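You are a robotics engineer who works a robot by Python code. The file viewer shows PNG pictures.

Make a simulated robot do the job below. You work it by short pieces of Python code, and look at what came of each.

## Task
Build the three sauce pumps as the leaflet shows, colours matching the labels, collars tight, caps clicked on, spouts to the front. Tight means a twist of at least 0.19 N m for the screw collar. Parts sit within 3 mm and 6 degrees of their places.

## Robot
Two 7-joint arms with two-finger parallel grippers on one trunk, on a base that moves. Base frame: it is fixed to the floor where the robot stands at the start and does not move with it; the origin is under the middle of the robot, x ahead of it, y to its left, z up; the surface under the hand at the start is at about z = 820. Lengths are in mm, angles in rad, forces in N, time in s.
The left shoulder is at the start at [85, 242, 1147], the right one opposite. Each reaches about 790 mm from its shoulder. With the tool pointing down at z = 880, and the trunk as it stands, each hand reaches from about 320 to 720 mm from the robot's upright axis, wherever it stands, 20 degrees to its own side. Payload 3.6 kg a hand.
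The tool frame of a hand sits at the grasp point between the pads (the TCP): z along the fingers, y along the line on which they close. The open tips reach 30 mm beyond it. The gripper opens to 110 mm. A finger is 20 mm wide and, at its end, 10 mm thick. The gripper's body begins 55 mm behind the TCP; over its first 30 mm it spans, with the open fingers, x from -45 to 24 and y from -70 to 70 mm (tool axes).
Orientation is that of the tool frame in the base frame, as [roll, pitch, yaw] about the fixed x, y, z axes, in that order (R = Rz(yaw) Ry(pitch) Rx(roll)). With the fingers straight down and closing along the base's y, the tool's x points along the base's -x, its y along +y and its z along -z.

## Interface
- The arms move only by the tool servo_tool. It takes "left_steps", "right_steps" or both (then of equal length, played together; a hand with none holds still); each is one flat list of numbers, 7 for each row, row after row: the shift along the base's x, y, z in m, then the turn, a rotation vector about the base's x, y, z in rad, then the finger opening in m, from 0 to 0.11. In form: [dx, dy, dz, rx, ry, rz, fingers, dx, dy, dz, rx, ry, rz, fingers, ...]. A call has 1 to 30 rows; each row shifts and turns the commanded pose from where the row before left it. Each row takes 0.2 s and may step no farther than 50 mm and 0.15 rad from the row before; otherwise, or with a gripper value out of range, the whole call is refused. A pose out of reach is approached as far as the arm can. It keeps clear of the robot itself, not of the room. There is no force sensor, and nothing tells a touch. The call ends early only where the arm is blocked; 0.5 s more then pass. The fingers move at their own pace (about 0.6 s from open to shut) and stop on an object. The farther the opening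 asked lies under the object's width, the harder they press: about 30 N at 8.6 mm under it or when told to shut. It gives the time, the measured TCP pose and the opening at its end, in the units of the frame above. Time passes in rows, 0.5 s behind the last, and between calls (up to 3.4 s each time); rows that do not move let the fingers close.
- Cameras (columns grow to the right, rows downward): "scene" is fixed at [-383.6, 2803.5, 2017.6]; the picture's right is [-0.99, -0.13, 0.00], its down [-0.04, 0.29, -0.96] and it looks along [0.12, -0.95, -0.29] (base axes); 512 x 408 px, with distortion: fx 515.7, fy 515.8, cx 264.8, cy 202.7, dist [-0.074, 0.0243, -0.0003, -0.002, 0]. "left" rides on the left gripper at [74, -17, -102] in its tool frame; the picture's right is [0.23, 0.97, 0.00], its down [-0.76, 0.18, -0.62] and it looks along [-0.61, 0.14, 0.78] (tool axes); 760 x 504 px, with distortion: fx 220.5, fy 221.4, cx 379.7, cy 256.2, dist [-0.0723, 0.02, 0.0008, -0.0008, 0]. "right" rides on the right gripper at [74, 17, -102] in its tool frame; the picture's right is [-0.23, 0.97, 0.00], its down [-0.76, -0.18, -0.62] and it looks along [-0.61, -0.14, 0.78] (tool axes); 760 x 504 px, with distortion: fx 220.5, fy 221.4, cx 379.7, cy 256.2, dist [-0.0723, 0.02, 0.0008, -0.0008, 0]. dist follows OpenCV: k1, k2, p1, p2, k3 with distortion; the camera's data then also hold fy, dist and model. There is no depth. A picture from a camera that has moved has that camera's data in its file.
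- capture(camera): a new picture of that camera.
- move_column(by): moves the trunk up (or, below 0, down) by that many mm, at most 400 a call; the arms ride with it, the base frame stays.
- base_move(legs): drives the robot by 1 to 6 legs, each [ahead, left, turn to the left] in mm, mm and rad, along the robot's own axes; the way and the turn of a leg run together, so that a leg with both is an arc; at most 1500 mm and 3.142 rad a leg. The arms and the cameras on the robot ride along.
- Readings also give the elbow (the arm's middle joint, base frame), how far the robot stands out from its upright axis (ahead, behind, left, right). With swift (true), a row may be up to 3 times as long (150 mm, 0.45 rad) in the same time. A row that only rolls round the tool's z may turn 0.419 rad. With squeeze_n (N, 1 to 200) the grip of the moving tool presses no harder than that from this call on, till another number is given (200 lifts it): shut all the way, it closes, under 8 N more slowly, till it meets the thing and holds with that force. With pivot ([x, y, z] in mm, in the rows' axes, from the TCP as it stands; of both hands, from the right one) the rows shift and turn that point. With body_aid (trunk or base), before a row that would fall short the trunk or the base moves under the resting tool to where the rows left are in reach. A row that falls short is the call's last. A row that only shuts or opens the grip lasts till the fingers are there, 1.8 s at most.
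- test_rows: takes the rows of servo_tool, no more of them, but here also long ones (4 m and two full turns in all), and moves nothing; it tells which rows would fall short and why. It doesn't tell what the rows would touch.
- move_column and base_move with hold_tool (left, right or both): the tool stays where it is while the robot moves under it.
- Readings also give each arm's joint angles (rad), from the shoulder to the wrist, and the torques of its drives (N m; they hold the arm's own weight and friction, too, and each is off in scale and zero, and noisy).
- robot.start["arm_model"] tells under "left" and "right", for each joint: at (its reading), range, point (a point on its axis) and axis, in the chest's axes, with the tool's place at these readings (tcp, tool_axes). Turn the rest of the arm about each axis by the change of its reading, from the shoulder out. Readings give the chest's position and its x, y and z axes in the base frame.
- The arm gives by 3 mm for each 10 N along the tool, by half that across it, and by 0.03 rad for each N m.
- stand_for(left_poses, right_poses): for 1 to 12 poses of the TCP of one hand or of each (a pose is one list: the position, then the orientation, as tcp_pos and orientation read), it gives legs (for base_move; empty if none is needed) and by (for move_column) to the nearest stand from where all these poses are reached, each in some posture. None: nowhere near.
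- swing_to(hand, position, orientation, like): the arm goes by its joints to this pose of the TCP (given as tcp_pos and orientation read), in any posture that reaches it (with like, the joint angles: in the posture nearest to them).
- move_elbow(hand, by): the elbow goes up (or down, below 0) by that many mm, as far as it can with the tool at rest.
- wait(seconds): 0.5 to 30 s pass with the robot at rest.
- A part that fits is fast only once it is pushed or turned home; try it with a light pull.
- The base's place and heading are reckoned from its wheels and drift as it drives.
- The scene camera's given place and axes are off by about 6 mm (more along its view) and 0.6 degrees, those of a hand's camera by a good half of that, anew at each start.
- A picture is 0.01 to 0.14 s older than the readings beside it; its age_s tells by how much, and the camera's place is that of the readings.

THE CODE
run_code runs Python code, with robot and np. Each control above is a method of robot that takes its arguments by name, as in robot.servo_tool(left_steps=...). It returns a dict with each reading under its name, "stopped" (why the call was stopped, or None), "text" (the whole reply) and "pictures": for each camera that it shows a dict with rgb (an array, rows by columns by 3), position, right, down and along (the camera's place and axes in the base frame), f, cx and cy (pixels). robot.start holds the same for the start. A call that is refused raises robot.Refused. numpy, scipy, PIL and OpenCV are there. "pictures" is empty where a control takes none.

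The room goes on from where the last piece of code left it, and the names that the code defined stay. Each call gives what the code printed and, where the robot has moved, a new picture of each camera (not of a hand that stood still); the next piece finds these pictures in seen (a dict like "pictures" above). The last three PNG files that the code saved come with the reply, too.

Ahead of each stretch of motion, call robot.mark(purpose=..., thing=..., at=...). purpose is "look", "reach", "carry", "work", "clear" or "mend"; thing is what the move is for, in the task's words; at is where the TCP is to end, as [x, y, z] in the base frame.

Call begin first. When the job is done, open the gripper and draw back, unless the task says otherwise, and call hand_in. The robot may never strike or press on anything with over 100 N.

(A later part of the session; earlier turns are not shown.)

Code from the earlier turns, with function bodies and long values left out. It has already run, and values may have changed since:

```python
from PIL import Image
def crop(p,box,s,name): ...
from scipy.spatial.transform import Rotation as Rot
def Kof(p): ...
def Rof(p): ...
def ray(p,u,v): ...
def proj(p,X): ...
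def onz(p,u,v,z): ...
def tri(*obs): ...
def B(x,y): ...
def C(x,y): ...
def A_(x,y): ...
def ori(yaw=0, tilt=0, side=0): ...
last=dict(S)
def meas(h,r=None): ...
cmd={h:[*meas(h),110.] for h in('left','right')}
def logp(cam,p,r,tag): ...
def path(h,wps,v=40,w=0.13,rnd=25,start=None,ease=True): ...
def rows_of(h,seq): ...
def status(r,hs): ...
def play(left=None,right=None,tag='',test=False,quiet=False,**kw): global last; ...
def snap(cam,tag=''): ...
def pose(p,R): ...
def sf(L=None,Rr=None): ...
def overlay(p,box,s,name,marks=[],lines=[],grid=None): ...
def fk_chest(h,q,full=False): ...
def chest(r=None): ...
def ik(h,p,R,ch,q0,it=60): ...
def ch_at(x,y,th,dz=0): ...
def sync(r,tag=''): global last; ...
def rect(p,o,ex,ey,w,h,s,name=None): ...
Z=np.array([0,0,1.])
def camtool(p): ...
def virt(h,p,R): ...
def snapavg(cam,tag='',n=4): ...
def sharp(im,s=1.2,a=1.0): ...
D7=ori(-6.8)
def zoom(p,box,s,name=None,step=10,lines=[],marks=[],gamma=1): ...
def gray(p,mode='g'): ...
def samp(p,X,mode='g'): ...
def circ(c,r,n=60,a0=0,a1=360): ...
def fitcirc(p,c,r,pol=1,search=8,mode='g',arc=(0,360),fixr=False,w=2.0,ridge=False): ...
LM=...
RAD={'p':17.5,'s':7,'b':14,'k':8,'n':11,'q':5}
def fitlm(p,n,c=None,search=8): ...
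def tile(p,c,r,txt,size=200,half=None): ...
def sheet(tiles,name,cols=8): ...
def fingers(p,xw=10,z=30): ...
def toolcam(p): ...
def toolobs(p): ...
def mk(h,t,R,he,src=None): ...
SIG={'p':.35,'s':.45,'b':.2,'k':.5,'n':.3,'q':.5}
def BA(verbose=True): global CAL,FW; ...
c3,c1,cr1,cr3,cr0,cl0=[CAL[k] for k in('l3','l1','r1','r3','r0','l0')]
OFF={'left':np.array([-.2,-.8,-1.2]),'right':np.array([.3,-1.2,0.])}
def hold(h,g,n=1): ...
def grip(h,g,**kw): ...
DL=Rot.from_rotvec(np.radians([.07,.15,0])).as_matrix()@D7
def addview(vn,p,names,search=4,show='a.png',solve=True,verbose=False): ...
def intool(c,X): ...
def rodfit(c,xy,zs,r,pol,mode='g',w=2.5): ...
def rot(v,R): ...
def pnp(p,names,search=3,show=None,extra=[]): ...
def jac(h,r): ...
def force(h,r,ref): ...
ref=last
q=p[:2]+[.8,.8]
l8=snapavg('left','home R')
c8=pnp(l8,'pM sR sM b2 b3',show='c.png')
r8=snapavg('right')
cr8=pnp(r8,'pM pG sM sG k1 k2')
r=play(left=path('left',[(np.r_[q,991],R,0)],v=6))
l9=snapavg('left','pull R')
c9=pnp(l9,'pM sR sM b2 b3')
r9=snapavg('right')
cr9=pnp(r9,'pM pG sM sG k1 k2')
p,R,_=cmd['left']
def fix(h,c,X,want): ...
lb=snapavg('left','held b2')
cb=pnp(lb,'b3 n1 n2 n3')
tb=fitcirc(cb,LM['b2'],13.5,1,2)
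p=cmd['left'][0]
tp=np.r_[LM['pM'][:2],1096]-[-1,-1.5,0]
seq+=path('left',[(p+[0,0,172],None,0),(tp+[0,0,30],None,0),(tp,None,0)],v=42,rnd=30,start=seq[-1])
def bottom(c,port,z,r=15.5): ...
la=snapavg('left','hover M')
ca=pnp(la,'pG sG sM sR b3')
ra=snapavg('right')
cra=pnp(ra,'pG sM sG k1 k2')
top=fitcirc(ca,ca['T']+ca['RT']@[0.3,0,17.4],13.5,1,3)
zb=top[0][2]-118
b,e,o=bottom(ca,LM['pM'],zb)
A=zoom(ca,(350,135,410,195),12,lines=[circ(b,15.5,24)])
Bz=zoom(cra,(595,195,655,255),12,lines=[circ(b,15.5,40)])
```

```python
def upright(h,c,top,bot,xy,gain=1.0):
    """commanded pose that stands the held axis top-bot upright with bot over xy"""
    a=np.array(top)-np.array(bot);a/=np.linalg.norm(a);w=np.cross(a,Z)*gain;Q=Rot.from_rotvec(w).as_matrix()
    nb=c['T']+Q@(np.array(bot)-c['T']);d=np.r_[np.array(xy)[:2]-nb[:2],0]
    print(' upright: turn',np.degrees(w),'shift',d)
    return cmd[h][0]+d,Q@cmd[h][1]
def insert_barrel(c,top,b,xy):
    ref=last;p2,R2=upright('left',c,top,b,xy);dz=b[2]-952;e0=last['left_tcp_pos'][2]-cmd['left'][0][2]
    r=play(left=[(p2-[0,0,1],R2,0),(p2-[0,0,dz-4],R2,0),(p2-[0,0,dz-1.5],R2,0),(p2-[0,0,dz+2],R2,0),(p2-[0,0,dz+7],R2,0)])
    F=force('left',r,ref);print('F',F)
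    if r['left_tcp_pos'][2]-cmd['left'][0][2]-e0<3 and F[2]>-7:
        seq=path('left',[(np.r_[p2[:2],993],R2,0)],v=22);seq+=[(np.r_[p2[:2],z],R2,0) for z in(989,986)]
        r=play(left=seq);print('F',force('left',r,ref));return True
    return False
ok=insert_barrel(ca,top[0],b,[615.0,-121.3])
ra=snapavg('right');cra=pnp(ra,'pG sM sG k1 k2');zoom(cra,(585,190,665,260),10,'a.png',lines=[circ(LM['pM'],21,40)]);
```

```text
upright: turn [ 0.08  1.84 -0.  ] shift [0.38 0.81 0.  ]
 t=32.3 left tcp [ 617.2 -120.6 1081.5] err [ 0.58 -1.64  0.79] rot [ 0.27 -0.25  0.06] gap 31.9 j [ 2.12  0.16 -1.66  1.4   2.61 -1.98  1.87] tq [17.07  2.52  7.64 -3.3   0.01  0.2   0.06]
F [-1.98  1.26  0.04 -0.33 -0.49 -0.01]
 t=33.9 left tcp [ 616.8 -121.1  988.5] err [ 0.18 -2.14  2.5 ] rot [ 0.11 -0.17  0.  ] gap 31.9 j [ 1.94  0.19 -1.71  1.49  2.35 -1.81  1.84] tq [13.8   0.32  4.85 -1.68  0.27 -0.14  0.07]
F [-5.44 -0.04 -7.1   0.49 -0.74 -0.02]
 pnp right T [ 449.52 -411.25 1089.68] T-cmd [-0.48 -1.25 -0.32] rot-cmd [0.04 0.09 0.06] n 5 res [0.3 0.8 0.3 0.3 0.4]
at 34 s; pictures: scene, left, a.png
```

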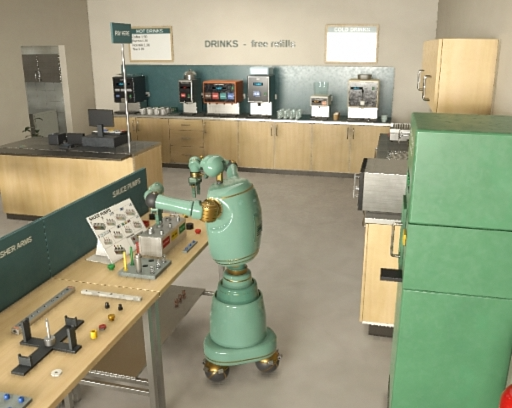

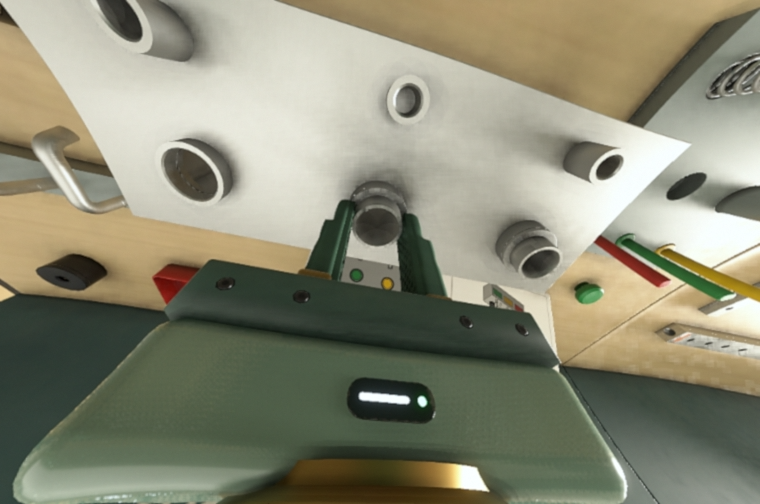

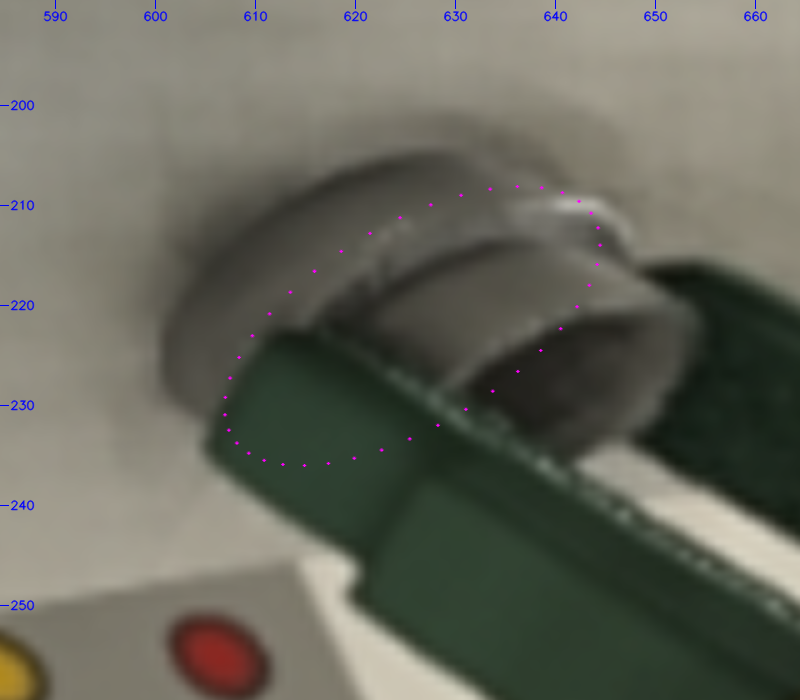

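```python
p,R,_=cmd['left']
robot.mark(purpose='clear',thing='second pump barrel',at=list(p+[0,0,45]))
play(left=hold('left',50),quiet=True)
OFF['left']=np.array([-1.8,-1.0,1.3])
tp=LM['b3']+[0,0,17.2]-OFF['left']
robot.mark(purpose='reach',thing='third pump barrel',at=list(tp))
seq=path('left',[(p+[0,0,58],R,52),(tp+[0,0,70],DL,52),(tp+[0,0,14],DL,52)],v=42,rnd=25)
seq+=path('left',[(tp,DL,52)],v=8,start=seq[-1],ease=False)
play(left=seq)
la=snapavg('left','at b3');ca=pnp(la,'b3 n1 n2 n3');print(intool(ca,LM['b3']))
```

```text
t=38.2 left tcp [597.1 329.4 954.9] err [ 0.05 -1.19 -0.87] rot [ 0.22  0.05 -0.11] gap 51.8 j [ 1.84  1.45 -1.67  1.9   2.18 -1.9   1.06] tq [ 9.44 -0.73  7.1  -0.94  0.04  0.2   0.13]
 pnp left T [597.16 329.75 956.54] T-cmd [ 0.11 -0.84  0.78] rot-cmd [0.21 0.06 0.04] n 4 res [0.5 2.5 1.4 3.5]
[ 1.8  -0.46 16.68]
at 38 s; pictures: scene, left
```

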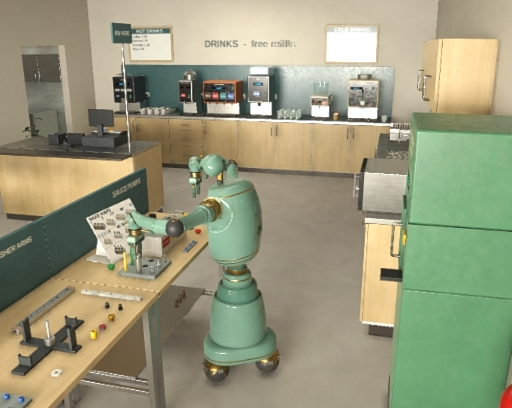

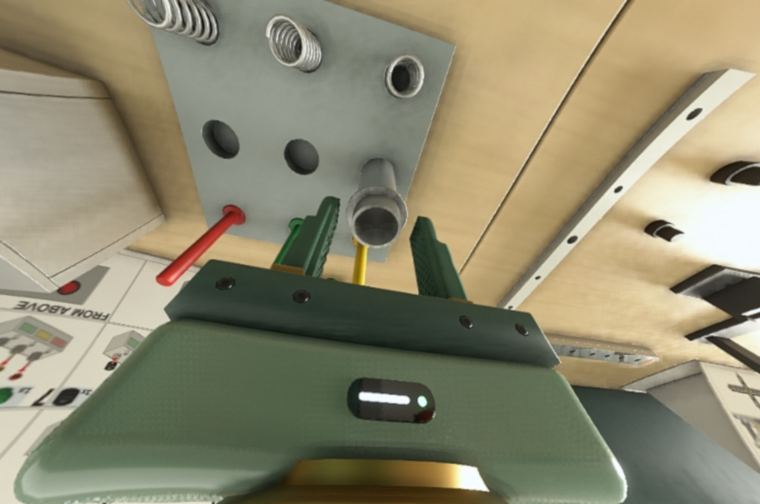

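```python
tp=fix('left',ca,LM['b3'],[0.3,0,17.3])
play(left=[(tp,DL,46)]+[(tp,DL,0)]*4)
p=cmd['left'][0];tp=np.r_[LM['pG'][:2],1096]-[1,-2.5,0]
robot.mark(purpose='carry',thing='third pump barrel',at=list(tp))
seq=path('left',[(p+[0,0,24],None,0)],v=12,ease=False)
seq+=path('left',[(p+[0,0,172],None,0),(tp+[0,10,32],None,0),(tp,None,0)],v=46,rnd=30,start=seq[-1])
t=play(left=seq,test=True)
if 'every row' in t['text']:
    play(left=seq)
    LM['tR']=np.r_[LM['pR'][:2],971];LM['tM']=np.r_[LM['pM'][:2],971];RAD['t']=13.5;SIG['t']=.2
    la=snapavg('left','hover G');ca=addview('lG',la,'sG sM sR tR tM',solve=False);ra=snapavg('right');addview('rG',ra,'sM sG k1 k2 tM',show='c.png',verbose=True)
    ca,cra=CAL['lG'],CAL['rG']
    top=fitcirc(ca,ca['T']+ca['RT']@[0.3,0,17.4],13.5,1,3);print('top',top,intool(ca,top[0]))
    zb=top[0][2]-118;b,e,o=bottom(ca,LM['pG'],zb);print('bottom',b,e,o,'port',LM['pG'],fitcirc(ca,LM['pG'],16.6,1,0,arc=(115,235),fixr=True))
    A=zoom(ca,(350,135,410,195),12,lines=[circ(b,15.5,24)]);Bz=zoom(cra,(500,210,560,270),12,lines=[circ(b,15.5,40)])
    Image.fromarray(np.hstack([A,Bz])).save('b.png')
```

```text
t=39.7 left tcp [596.  328.4 956.1] err [ 0.49 -1.9  -0.29] rot [ 0.1   0.06 -0.11] gap 41.4 j [ 1.85  1.45 -1.67  1.9   2.19 -1.9   1.06] tq [ 9.04 -1.14  7.21 -0.97  0.06  0.14  0.12]
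every row is in reach
 t=44.2 left tcp [ 597.9 -245.2 1098.1] err [-0.85 -2.47  2.1 ] rot [ 0.08 -0.17 -0.22] gap 0.2 j [ 2.1  -0.26 -1.61  0.91  2.62 -2.07  1.88] tq [15.43  4.03  5.36 -2.81  0.02  0.26  0.13]
rms [0.29, 0.62, 0.47] base [0.45 0.99] -0.11371294829062865 finger [ 9.54 30.03  0.46]
left [-0.52  2.99 -0.66] [ 0.33 -0.44 -0.14] sd [0.48 0.25 0.84] [0.07 0.15 0.08]
right [ 2.4   3.66 -0.59] [-0.14 -0.22  0.04] sd [0.49 0.28 0.84] [0.08 0.15 0.08]
r0 fit-reading [0.73 0.07 0.69] fit-cam [-0.29 -0.34 -0.87] fit-cmd  rot [ 0.01 -0.01 -0.11]
l0 fit-reading [0.75 0.09 0.47] fit-cam [1.17 0.79 0.37] fit-cmd  rot [-0.15 -0.   -0.2 ]
r1 fit-reading [ 0.57  0.18 -0.65] fit-cam [-1.68 -0.48 -0.38] fit-cmd  rot [-0.05  0.01  0.02]
l1 fit-reading [ 0.02 -1.43 -0.62] fit-cam [0.86 1.25 0.25] fit-cmd  rot [ 0.07 -0.04 -0.  ]
r3 fit-reading [ 1.44  0.37 -0.39] fit-cam [-0.92 -0.63  0.77] fit-cmd [ 0.24 -1.33 -0.19] rot [ 0.1  -0.08  0.17]
l3 fit-reading [-0.45 -0.55  0.09] fit-cam [-0.06  0.54 -0.43] fit-cmd [-0.15 -0.75 -1.31] rot [-0.12 -0.26 -0.13]
l4 fit-reading [-0.59 -0.45 -0.11] fit-cam [ 0.   -0.38 -0.37] fit-cmd [ 0.55 -0.61 -1.38] rot [0.05 0.1  0.03]
r5 fit-reading [ 1.06  0.44 -0.48] fit-cam [-1.27 -0.55  0.72] fit-cmd [ 0.06 -1.26 -0.18] rot [0.03 0.08 0.09]
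l5 fit-reading [-0.69  0.06  0.17] fit-cam [ 1.21  0.48 -0.15] fit-cmd [-1.14 -1.3  -0.03] rot [ 0.08 -0.22 -0.01]
lG fit-reading [-0.29  0.55 -0.31] fit-cam [1.02 0.16 0.95] fit-cmd [-1.14 -1.92  1.79] rot [ 0.04 -0.19 -0.23]
rG fit-reading [ 0.88  0.55 -0.22] fit-cam [-1.16 -0.17  0.48] fit-cmd [-0.42 -1.35 -0.92] rot [0.07 0.1  0.09]
pR [630.42   2.81 951.82] [0.67 0.44 0.97]
pM [ 615.23 -121.4   951.78] [0.66 0.43 0.97]
pG [ 599.71 -245.38  951.79] [0.73 0.47 0.98]
sR [561.04  11.42 964.04] [0.6  0.42 0.96]
sM [ 545.75 -112.57  963.99] [0.6  0.41 0.96]
sG [ 530.24 -236.69  964.02] [0.64 0.41 0.96]
b2 [586.11 255.18 939.66] [0.71 0.54 1.05]
b3 [595.34 329.69 939.68] [0.77 0.71 1.06]
k1 [ 414.33 -156.25  833.95] [0.81 0.63 1.31]
k2 [421.78 -96.6  833.94] [0.81 0.68 1.31]
k3 [429.16 -37.04 833.94] [0.86 0.75 1.31]
n1 [497.99 190.84 881.21] [0.7  0.48 1.27]
n2 [507.07 265.46 881.25] [0.75 0.63 1.28]
n3 [516.4  340.58 881.24] [0.8  0.87 1.28]
b1 [576.94 180.72 939.67] [0.66 0.43 1.05]
tM [ 614.51 -121.7   971.1 ] [0.9  0.89 1.5 ]
top (array([ 594.18, -246.08, 1080.39]), np.float64(12.8680044164963), 0.6686175482010962) [ 3.23 -1.87 17.39]
bottom [ 598.65 -246.16  962.39] 0.4965013021662387 [[ 974.39    1.02   15.1 ]
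 [ 982.39    0.97   13.95]
 [ 990.39    0.     13.  ]
 [ 998.39    0.     18.  ]
 [1006.39    1.58   16.45]
 [1014.39   -1.12   16.1 ]] port [ 599.71 -245.38  951.79] (array([ 599.42, -245.52,  951.79]), 16.6, 0.06281314177532804)
at 44 s; pictures: scene, left, a.png, c.png, b.png
```

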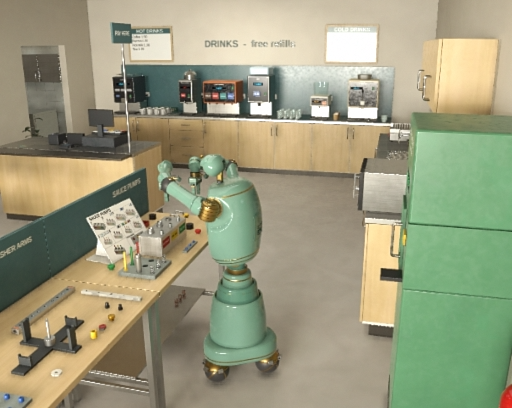

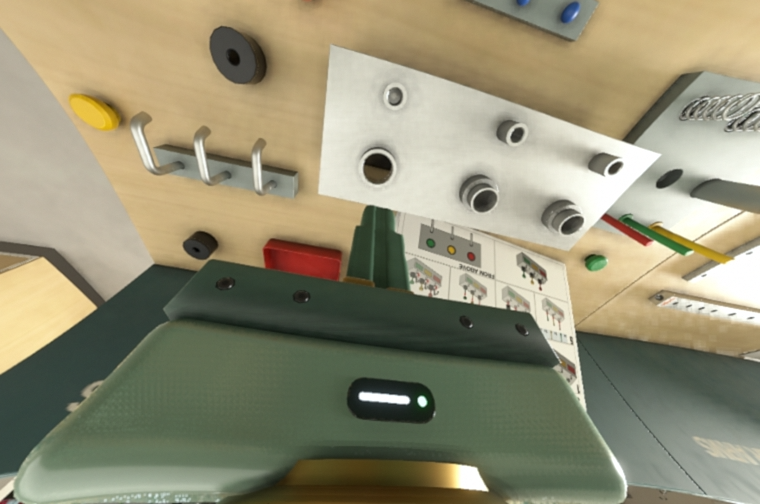

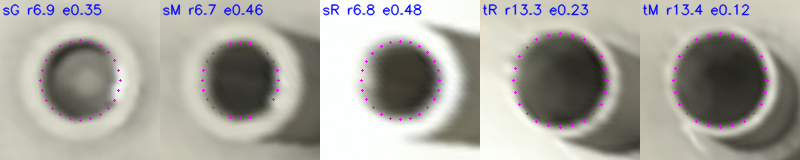

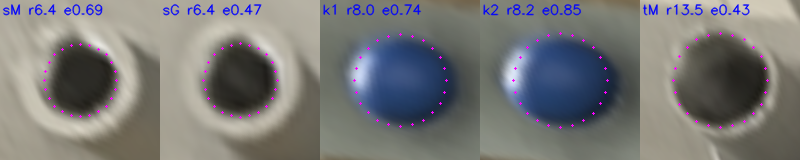

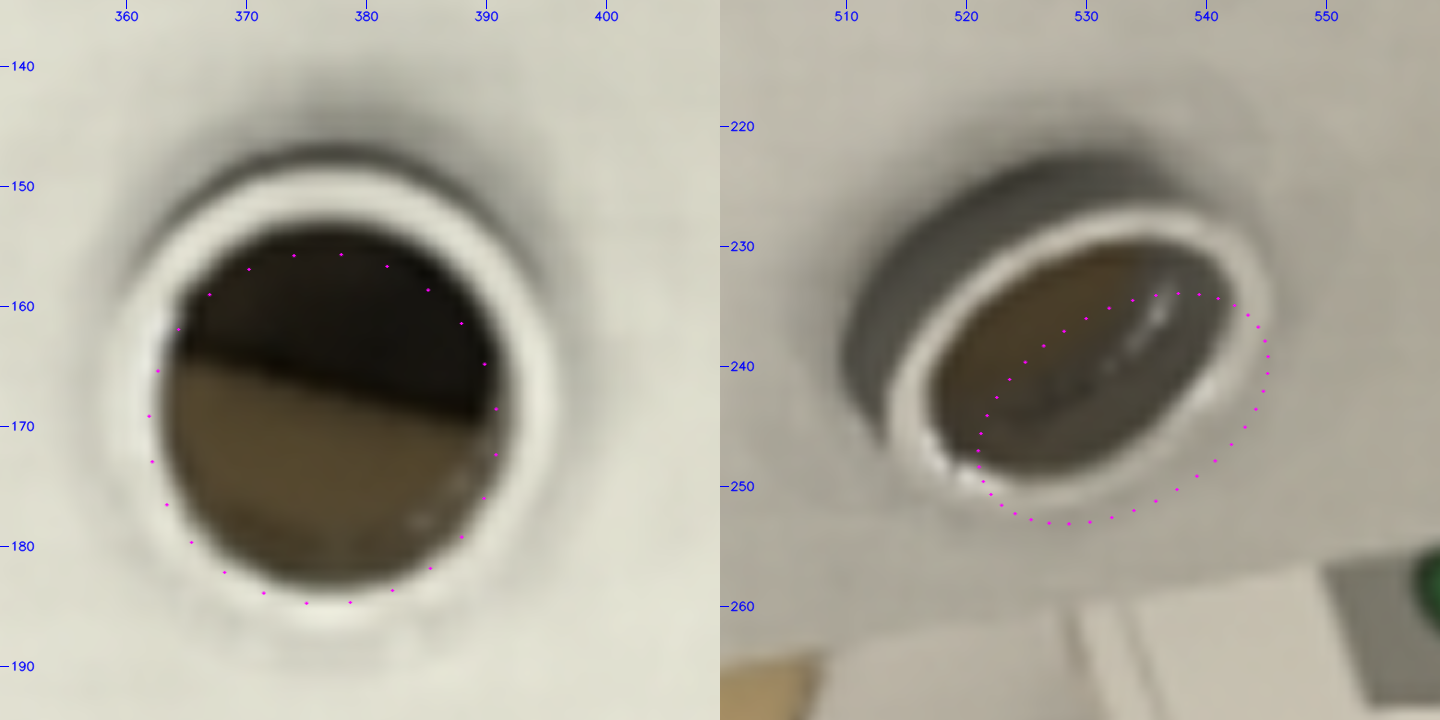

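```python
print(proj(ca,[np.r_[LM['b3'][:2],838],LM['b3']]))
p=cmd['left'][0];gp=np.array([595.5,330.3,956.4])
robot.mark(purpose='mend',thing='third pump barrel',at=list(gp))
seq=path('left',[(gp+[0,-20,90],DL,52),(gp+[0,0,35],DL,52)],v=46,rnd=25)
play(left=seq)
la=snapavg('left','above b3');ca=pnp(la,'n1 n2 n3 b3',show='a.png');print(fitlm(ca,'b3'),LM['b3'],intool(ca,LM['b3']))
```

```text
[[704.37 187.3 ]
 [831.78 211.28]]
 t=47.5 left tcp [594.3 331.8 992.5] err [-1.2  1.5  1.1] rot [ 0.1   0.06 -0.05] gap 51.6 j [ 1.89  1.45 -1.6   1.9   2.31 -2.05  1.14] tq [ 9.16 -1.12  7.25 -1.09 -0.02  0.18  0.16]
 pnp left T [593.84 331.38 992.6 ] T-cmd [-1.66  1.08  1.2 ] rot-cmd [ 0.13  0.04 -0.05] n 4 res [0.4 0.3 2.2 0.5]
(array([595.39, 329.77, 939.68]), np.float64(13.620605470739859), 0.22219586173793301) [595.34 329.69 939.68] [-1.89 -1.66 52.91]
at 48 s; pictures: scene, left, a.png
```

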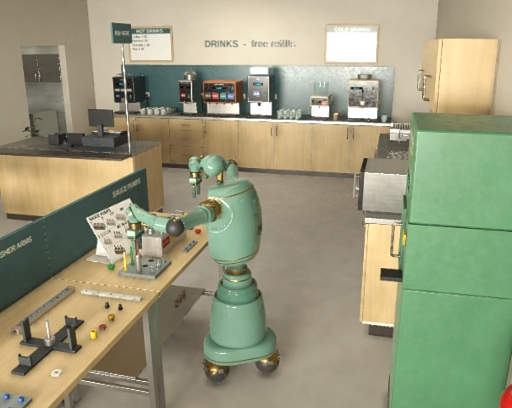

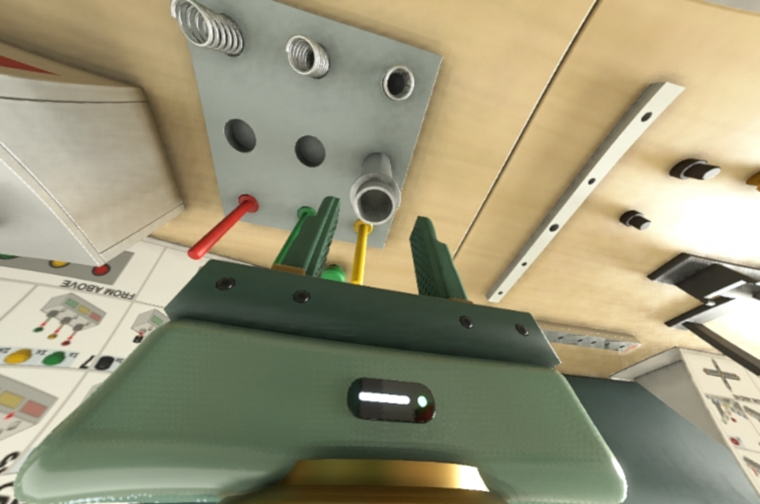

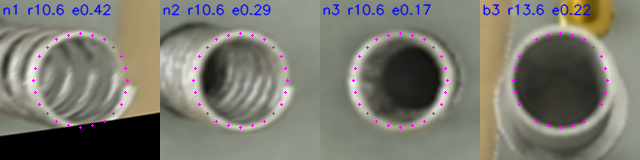

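```python
def close_on(h,lo,hi,**kw):
    r=play(**{h:hold(h,0)},quiet=True,**kw)
    for i in range(3):
        if r[h+'_finger_gap']>hi: r=play(**{h:hold(h,0)},quiet=True)
    status(r,[h]);assert lo<=r[h+'_finger_gap']<=hi,'gap not as expected'
    return r
tp=fix('left',ca,LM['b3'],[0.3,0,17.5])
robot.mark(purpose='reach',thing='third pump barrel',at=list(tp))
play(left=path('left',[(tp,DL,46)],v=16));close_on('left',30,33)
p=cmd['left'][0];tp=np.r_[LM['pG'][:2],1096]-[-1,-2,1]
robot.mark(purpose='carry',thing='third pump barrel',at=list(tp))
seq=path('left',[(p+[0,0,24],None,0)],v=12,ease=False)
seq+=path('left',[(p+[0,0,172],None,0),(tp+[0,10,32],None,0),(tp,None,0)],v=46,rnd=30,start=seq[-1])
play(left=seq)
LM['tR']=fitlm(CAL['lG'],'tR',np.r_[LM['tR'][:2],LM['tM'][2]])[0];print(LM['tR'])
la=snapavg('left','hover G');ca=pnp(la,'sG sM sR tR tM');ra=snapavg('right');cra=pnp(ra,'sM sG k1 k2 tM')
top=fitcirc(ca,ca['T']+ca['RT']@[0.3,0,17.4],13.5,1,3);print('top',top,intool(ca,top[0]))
zb=top[0][2]-118;b,e,o=bottom(ca,LM['pG'],zb);print('bottom',b,e,o,'port',LM['pG'],fitcirc(ca,LM['pG'],16.6,1,0,arc=(115,235),fixr=True))
A=zoom(ca,(350,135,410,195),12,lines=[circ(b,15.5,24)]);Bz=zoom(cra,(500,210,560,270),12,lines=[circ(b,15.5,40)])
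Image.fromarray(np.hstack([A,Bz])).save('b.png')
```

```text
t=49.0 left tcp [595.7 328.  956.9] err [-1.66 -0.52  0.92] rot [-0.04 -0.15 -0.17] gap 45.6 j [ 1.8   1.45 -1.62  1.9   2.19 -1.91  1.07] tq [ 9.44 -1.15  7.09 -1.03  0.17  0.09  0.16]
 t=50.0 left tcp [595.8 328.3 957.4] err [-1.56 -0.22  1.42] rot [ 0.15 -0.   -0.05] gap 32.0 j [ 1.81  1.45 -1.62  1.9   2.19 -1.91  1.07] tq [ 8.1  -1.23  6.66 -0.77  0.02  0.36  0.15]
 t=54.5 left tcp [ 600.7 -244.5 1099.5] err [-0.01 -1.12  4.5 ] rot [ 0.13 -0.23 -0.17] gap 32.0 j [ 2.12 -0.27 -1.62  0.89  2.63 -2.07  1.87] tq [16.45  3.86  5.81 -3.72  0.1   0.08  0.06]
[630.53   2.36 971.1 ]
 pnp left T [ 600.53 -244.32 1098.34] T-cmd [-0.18 -0.94  3.34] rot-cmd [ 0.08 -0.17 -0.14] n 5 res [0.2 0.2 0.3 0.3 0.4]
 pnp right T [ 449.66 -410.93 1089.89] T-cmd [-0.34 -0.93 -0.11] rot-cmd [0.05 0.06 0.1 ] n 5 res [0.4 0.3 0.2 0.1 0.1]
top (array([ 599.84, -243.83, 1080.94]), np.float64(13.806086798595736), 0.16124897959639523) [ 0.74  0.35 17.4 ]
bottom [ 602.   -244.03  962.94] 0.15128332635827482 [[ 974.94    0.1    16.  ]
 [ 982.94   -0.15   15.95]
 [ 990.94   -0.15   15.85]
 [ 998.94    0.     15.9 ]
 [1006.94    0.     15.8 ]
 [1014.94    0.05   15.95]] port [ 599.71 -245.38  951.79] (array([ 599.51, -245.53,  951.79]), 16.6, 0.10101293663002134)
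at 54 s; pictures: scene, left, b.png
```

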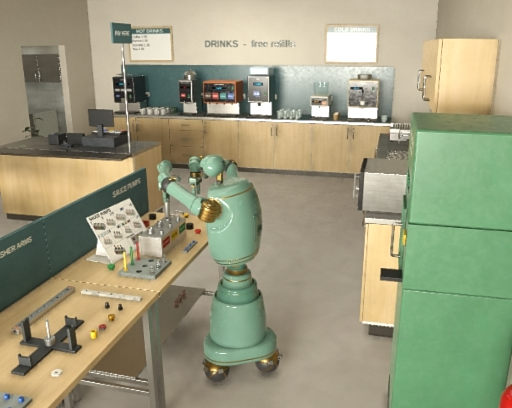

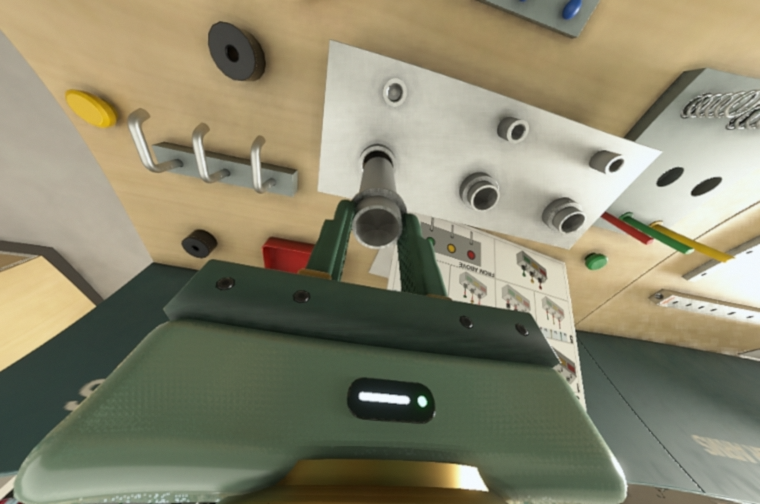

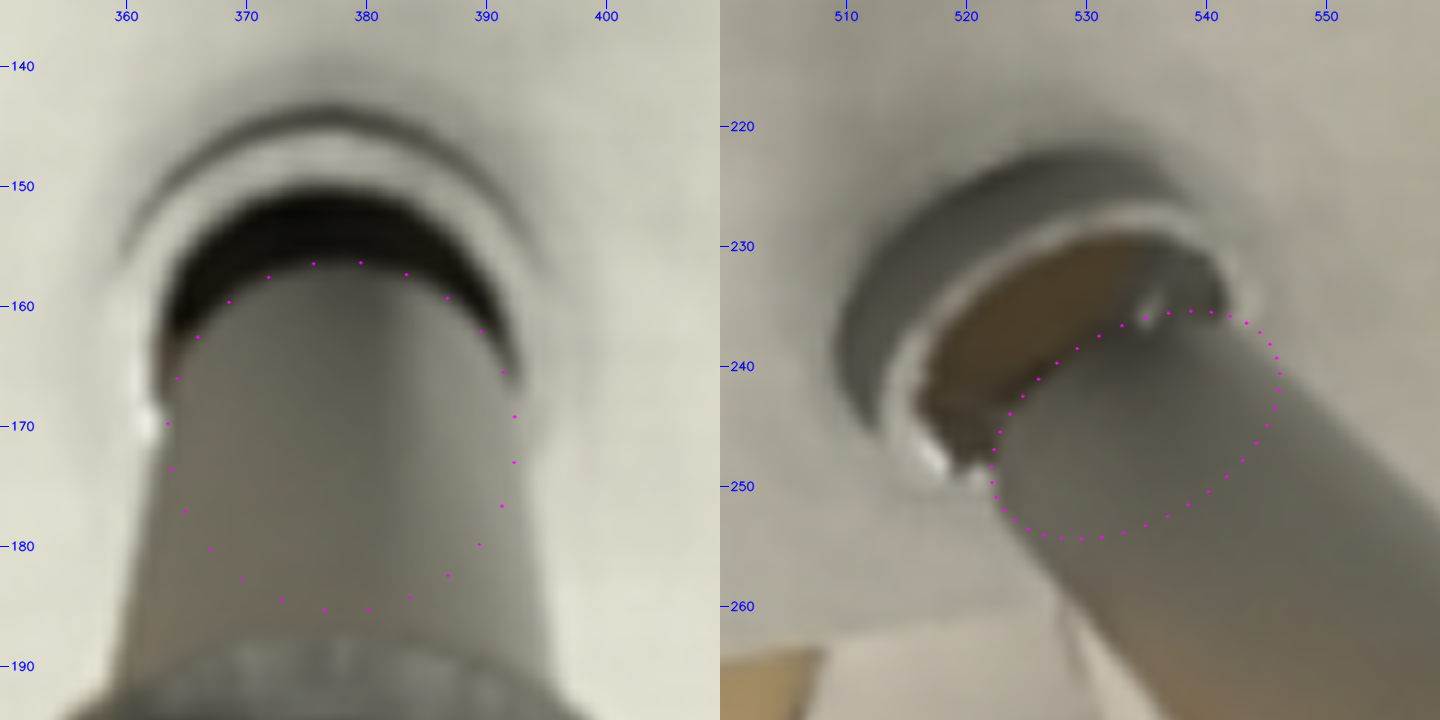

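```python
def insert_barrel(c,top,b,xy):
    ref=last;oz=c['T'][2]-cmd['left'][0][2];p2,R2=upright('left',c,top,b,xy);dz=b[2]-952
    r=play(left=[(p2-[0,0,1],R2,0),(p2-[0,0,dz-4],R2,0),(p2-[0,0,dz-1.5],R2,0),(p2-[0,0,dz+2],R2,0),(p2-[0,0,dz+7],R2,0)])
    F=force('left',r,ref);print('F',F)
    if r['left_tcp_pos'][2]-cmd['left'][0][2]-oz<3 and F[2]>-7:
        seq=path('left',[(np.r_[p2[:2],993-oz],R2,0)],v=22);seq+=[(np.r_[p2[:2],z-oz],R2,0) for z in(989,986)]
        r=play(left=seq);print('F',force('left',r,ref));return True
    return False
ok=insert_barrel(ca,top[0],b,[599.55,-245.5])
ra=snapavg('right');cra=pnp(ra,'sM sG k1 k2 tM');zoom(cra,(495,205,575,275),10,'a.png',lines=[circ(LM['pG'],21,40)]);
```

```text
upright: turn [ 0.09  1.05 -0.  ] shift [ 0.03 -1.69  0.  ]
 t=55.9 left tcp [ 601.4 -246.9 1077.5] err [ 0.66 -1.82  0.44] rot [-0.08 -0.17 -0.11] gap 32.0 j [ 2.08 -0.26 -1.62  0.91  2.6  -2.04  1.86] tq [16.67  3.38  5.76 -3.51  0.    0.24  0.18]
F [-0.78 -0.85 -0.43 -0.01 -0.29  0.12]
 t=57.4 left tcp [ 601.5 -246.2  988.7] err [ 0.76 -1.12  6.04] rot [-0.09 -0.28 -0.11] gap 32.0 j [ 1.88 -0.23 -1.65  1.02  2.34 -1.88  1.84] tq [12.2   0.9   3.31 -0.61  0.33  0.22  0.17]
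F [ -9.47   2.55 -10.83  -0.42  -1.48   0.11]
 pnp right T [ 449.4  -411.14 1089.69] T-cmd [-0.6  -1.14 -0.31] rot-cmd [0.1  0.06 0.1 ] n 5 res [0.3 0.3 0.2 0.3 0.1]
at 57 s; pictures: scene, left, a.png
```

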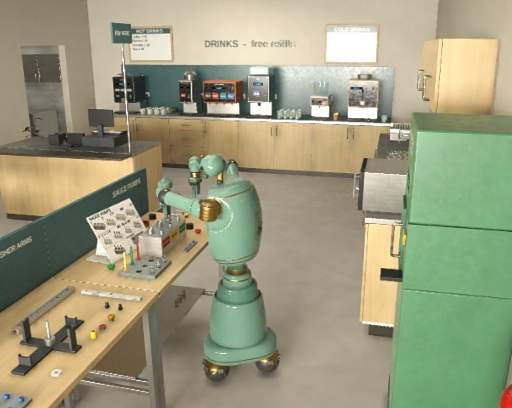

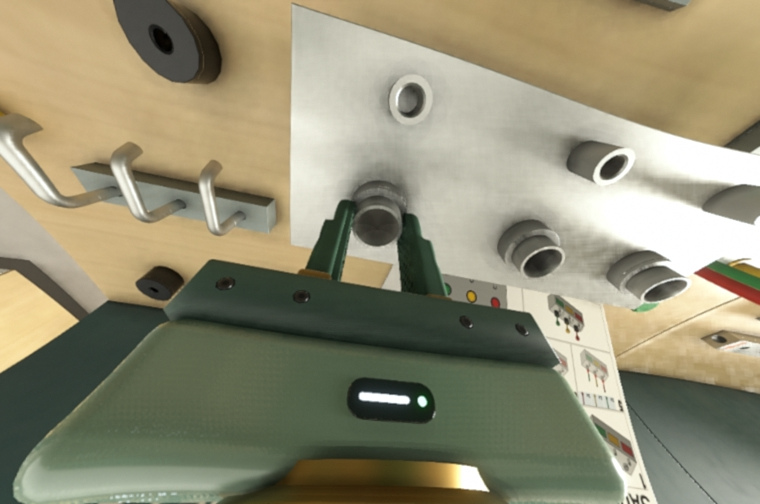

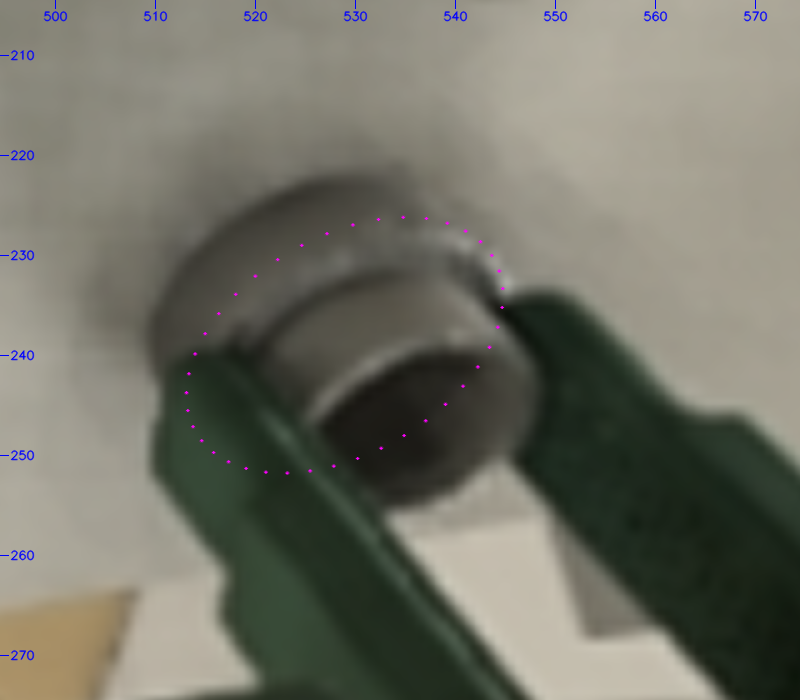

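```python
lG2=snapavg('left','in G');cG2=pnp(lG2,'sG sM tM tR')
cG=CAL['lG']
print('tray corners',tri((cr1,385,42),(cr3,532,41),(cr0,140+625/3-.33,80+137/3-.33),(cl0,205/3-.33,49/3-.33)))
zoom(cra,(510,0,740,90),7,'a.png',lines=[circ(LM['k1'],8,20)]);zoom(cl0,(60,0,240,110),8,'b.png');
DR=ori(10)
s=path('right',[(LM['k1']+[0,-20,120],DR,40),(LM['k1']+[0,0,26],DR,36)],v=42)
s+=path('right',[(LM['k1']+[0,0,170],DR,36),(LM['tR']+[0,0,60],D7,36),(LM['tR']+[0,0,32],D7,36)],v=45,start=s[-1])
Ls=path('left',[(cmd['left'][0]+[0,0,60],None,50),(LM['n1']+[0,0,130],DL,44),(LM['n1']+[0,0,70],DL,44)],v=45)
s=hold('right',70,3)+s
print(len(s));play(left=Ls,right=s,test=True);
```

```text
pnp left T [ 600.59 -246.57  988.1 ] T-cmd [-0.15 -1.49  5.44] rot-cmd [-0.12 -0.32 -0.12] n 4 res [0.5 1.  1.1 0.2]
tray corners (array([ 396.75, -183.84,  825.7 ]), [1.3, 0.7, 0.7, 0.6])
24
right hand would fall short: row 11, 12, 13 (row 11: the arm would meet the robot's body; short by 5.0 mm and 0.0 rad; the last pose is in reach with the trunk moved by 50.0 mm; with body_aid the robot looks for a place from which the rows are in reach)
at 57 s; pictures: scene, a.png, b.png
```

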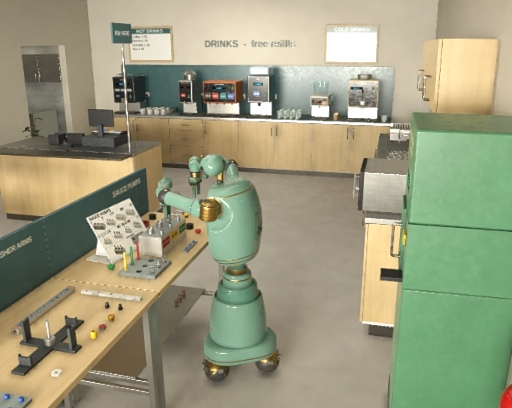

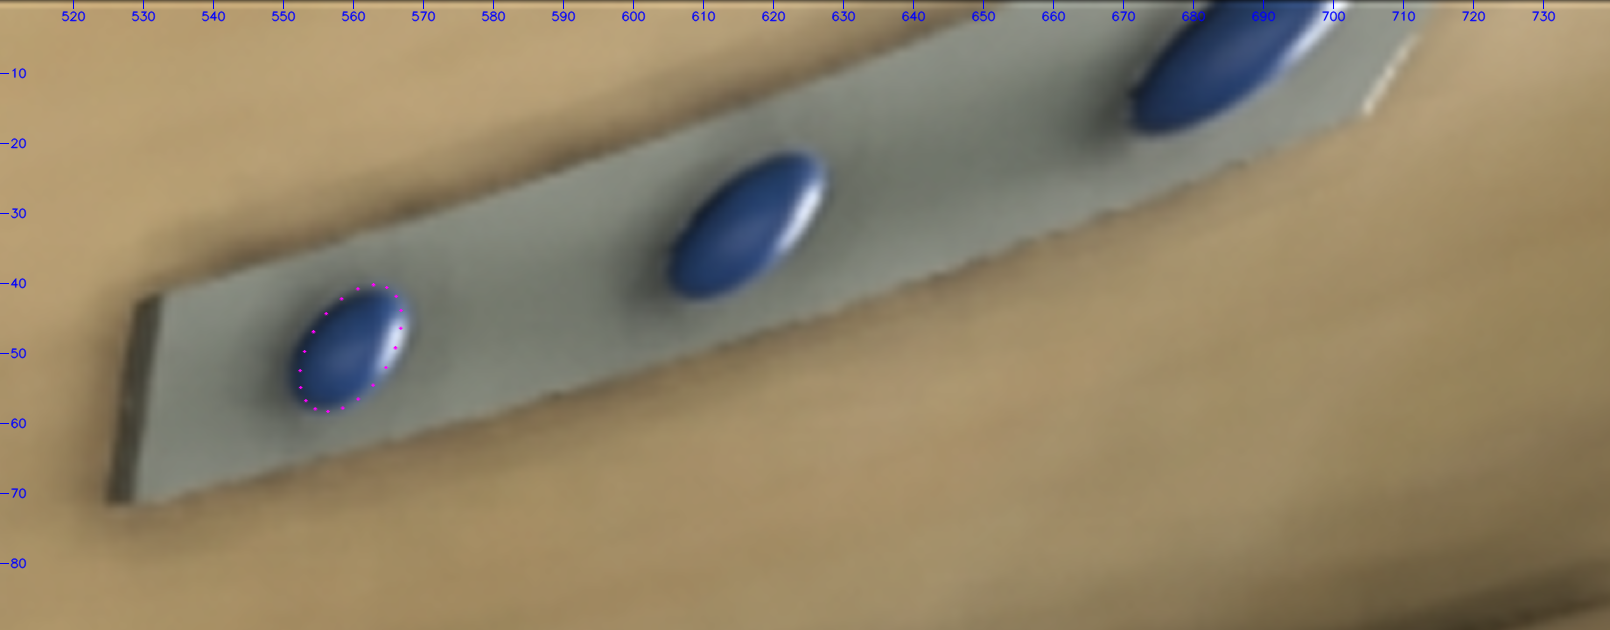

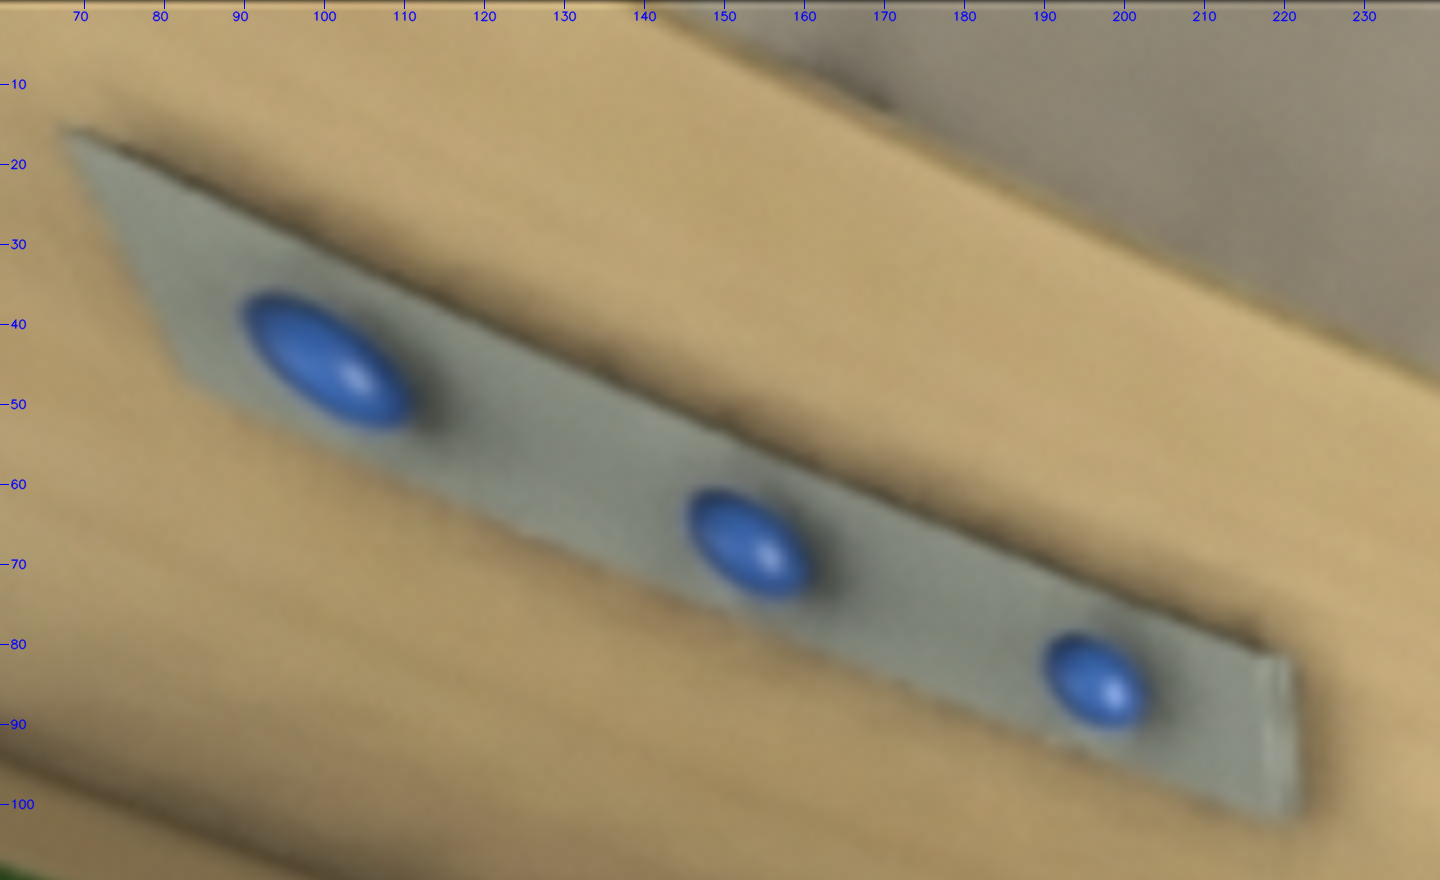

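```python
def testrows(h,wps):
    p,R,g=cmd[h];rows=[]
    for q,Rq in wps:
        rows+=list((np.array(q,float)-p)/1000)+list(Rot.from_matrix(Rq@R.T).as_rotvec())+[0.04];p,R=np.array(q,float),Rq
    return robot.test_rows(**{h+'_steps':[float(x) for x in rows]})['text']
for yaw,tilt in((20,0),(30,0),(40,0),(10,-6),(20,-6),(-7,-10)):
    Rr=ori(yaw,tilt);w=[]
    for k in('k1','k2','k3'): w+=[(LM[k]+[20,0,150],Rr),(LM[k]+[0,0,60],Rr),(LM[k]+[0,0,25],Rr),(LM[k]+[20,0,150],Rr)]
    print(yaw,tilt,testrows('right',w))
```

```text
20 0 right hand would fall short: row 6, 7, 8, 9, 10, 11, 12 (row 6: the arm would meet the robot's body; short by 44.0 mm and 0.0 rad; the last pose is in reach with the trunk moved by -50.0 mm; with body_aid the robot looks for a place from which the rows are in reach)
30 0 right hand would fall short: row 6, 7, 9, 10, 12 (row 6: the arm would meet the robot's body; short by 25.0 mm and 0.0 rad; the last pose is in reach with the trunk moved by -50.0 mm; with body_aid the robot looks for a place from which the rows are in reach)
40 0 right hand would fall short: row 9, 12 (row 9: the arm would meet the other arm; short by 5.0 mm and 0.0 rad; the last pose is in reach with the trunk moved by -50.0 mm; with body_aid the robot looks for a place from which the rows are in reach)
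10 -6 right hand would fall short: row 9, 12 (row 9: the arm would meet the other arm; short by 30.0 mm and 0.0 rad; the last pose is in reach with the trunk moved by 100.0 mm; with body_aid the robot looks for a place from which the rows are in reach)
20 -6 right hand would fall short: row 9, 10, 12 (row 9: the arm would meet the other arm; short by 32.0 mm and 0.0 rad; the last pose is in reach with the trunk moved by 100.0 mm; with body_aid the robot looks for a place from which the rows are in reach)
-7 -10 right hand would fall short: row 4, 5, 8, 9, 12 (row 4: the arm would meet the other arm; short by 106.0 mm and 0.0 rad; the last pose is in reach with the trunk moved by 100.0 mm; with body_aid the robot looks for a place from which the rows are in reach)
at 57 s; pictures: scene
```

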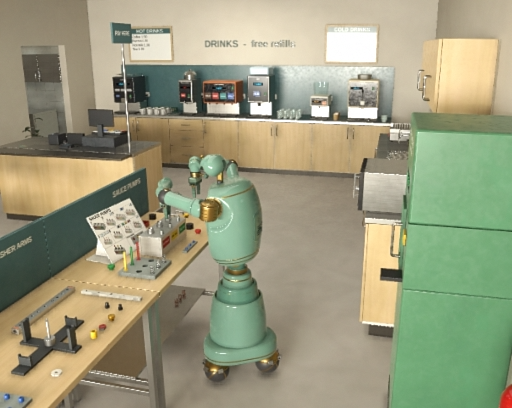

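```python
DB=ori(10,-6)
robot.mark(purpose='clear',thing='third pump barrel',at=list(cmd['left'][0]+[0,0,60]))
play(left=[(cmd['left'][0]+[0,0,3],cmd['left'][1],0)]+[(cmd['left'][0]+[0,0,3],cmd['left'][1],50)],quiet=True)
assert last['left_finger_gap']>45
def at(X,R,z): return np.array(X,float)-R@np.array([0,0,z])
gp=at(LM['k1'],DB,25.3)
s=hold('right',60,4)+path('right',[(gp+[10,-20,120],DB,34),(gp+[0,0,35],DB,34)],v=42)
Ls=path('left',[(cmd['left'][0]+[0,0,62],None,50),(LM['n1']+[20,-30,160],DL,44),(LM['n1']+[0,0,70],DL,44)],v=45)
t=play(left=Ls,right=s,test=True);assert 'every row' in t['text']
robot.mark(purpose='reach',thing='valve ball',at=list(gp+[0,0,35]))
play(left=Ls,right=s)
ra=snapavg('right','above k1');la=snapavg('left','above n1')
```

```text
every row is in reach
 t=62.3 left tcp [497.5 187.3 951.4] err [-0.49 -3.54  0.19] rot [-0.02  0.02 -0.17] gap 44.9 j [ 1.84  1.34 -1.69  2.44  2.15 -1.86  1.68] tq [ 7.92 -0.82  5.48 -1.26  0.05  0.23  0.14]
 t=62.3 right tcp [ 418.4 -155.8  893.3] err [ 1.47 -0.01 -0.81] rot [0.03 0.02 0.29] gap 33.8 j [ 1.81  0.35 -1.86  2.24 -2.05  1.57 -2.02] tq [10.76  1.83  6.68  0.44  0.1   0.15 -0.2 ]
at 62 s; pictures: scene, right, left
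```

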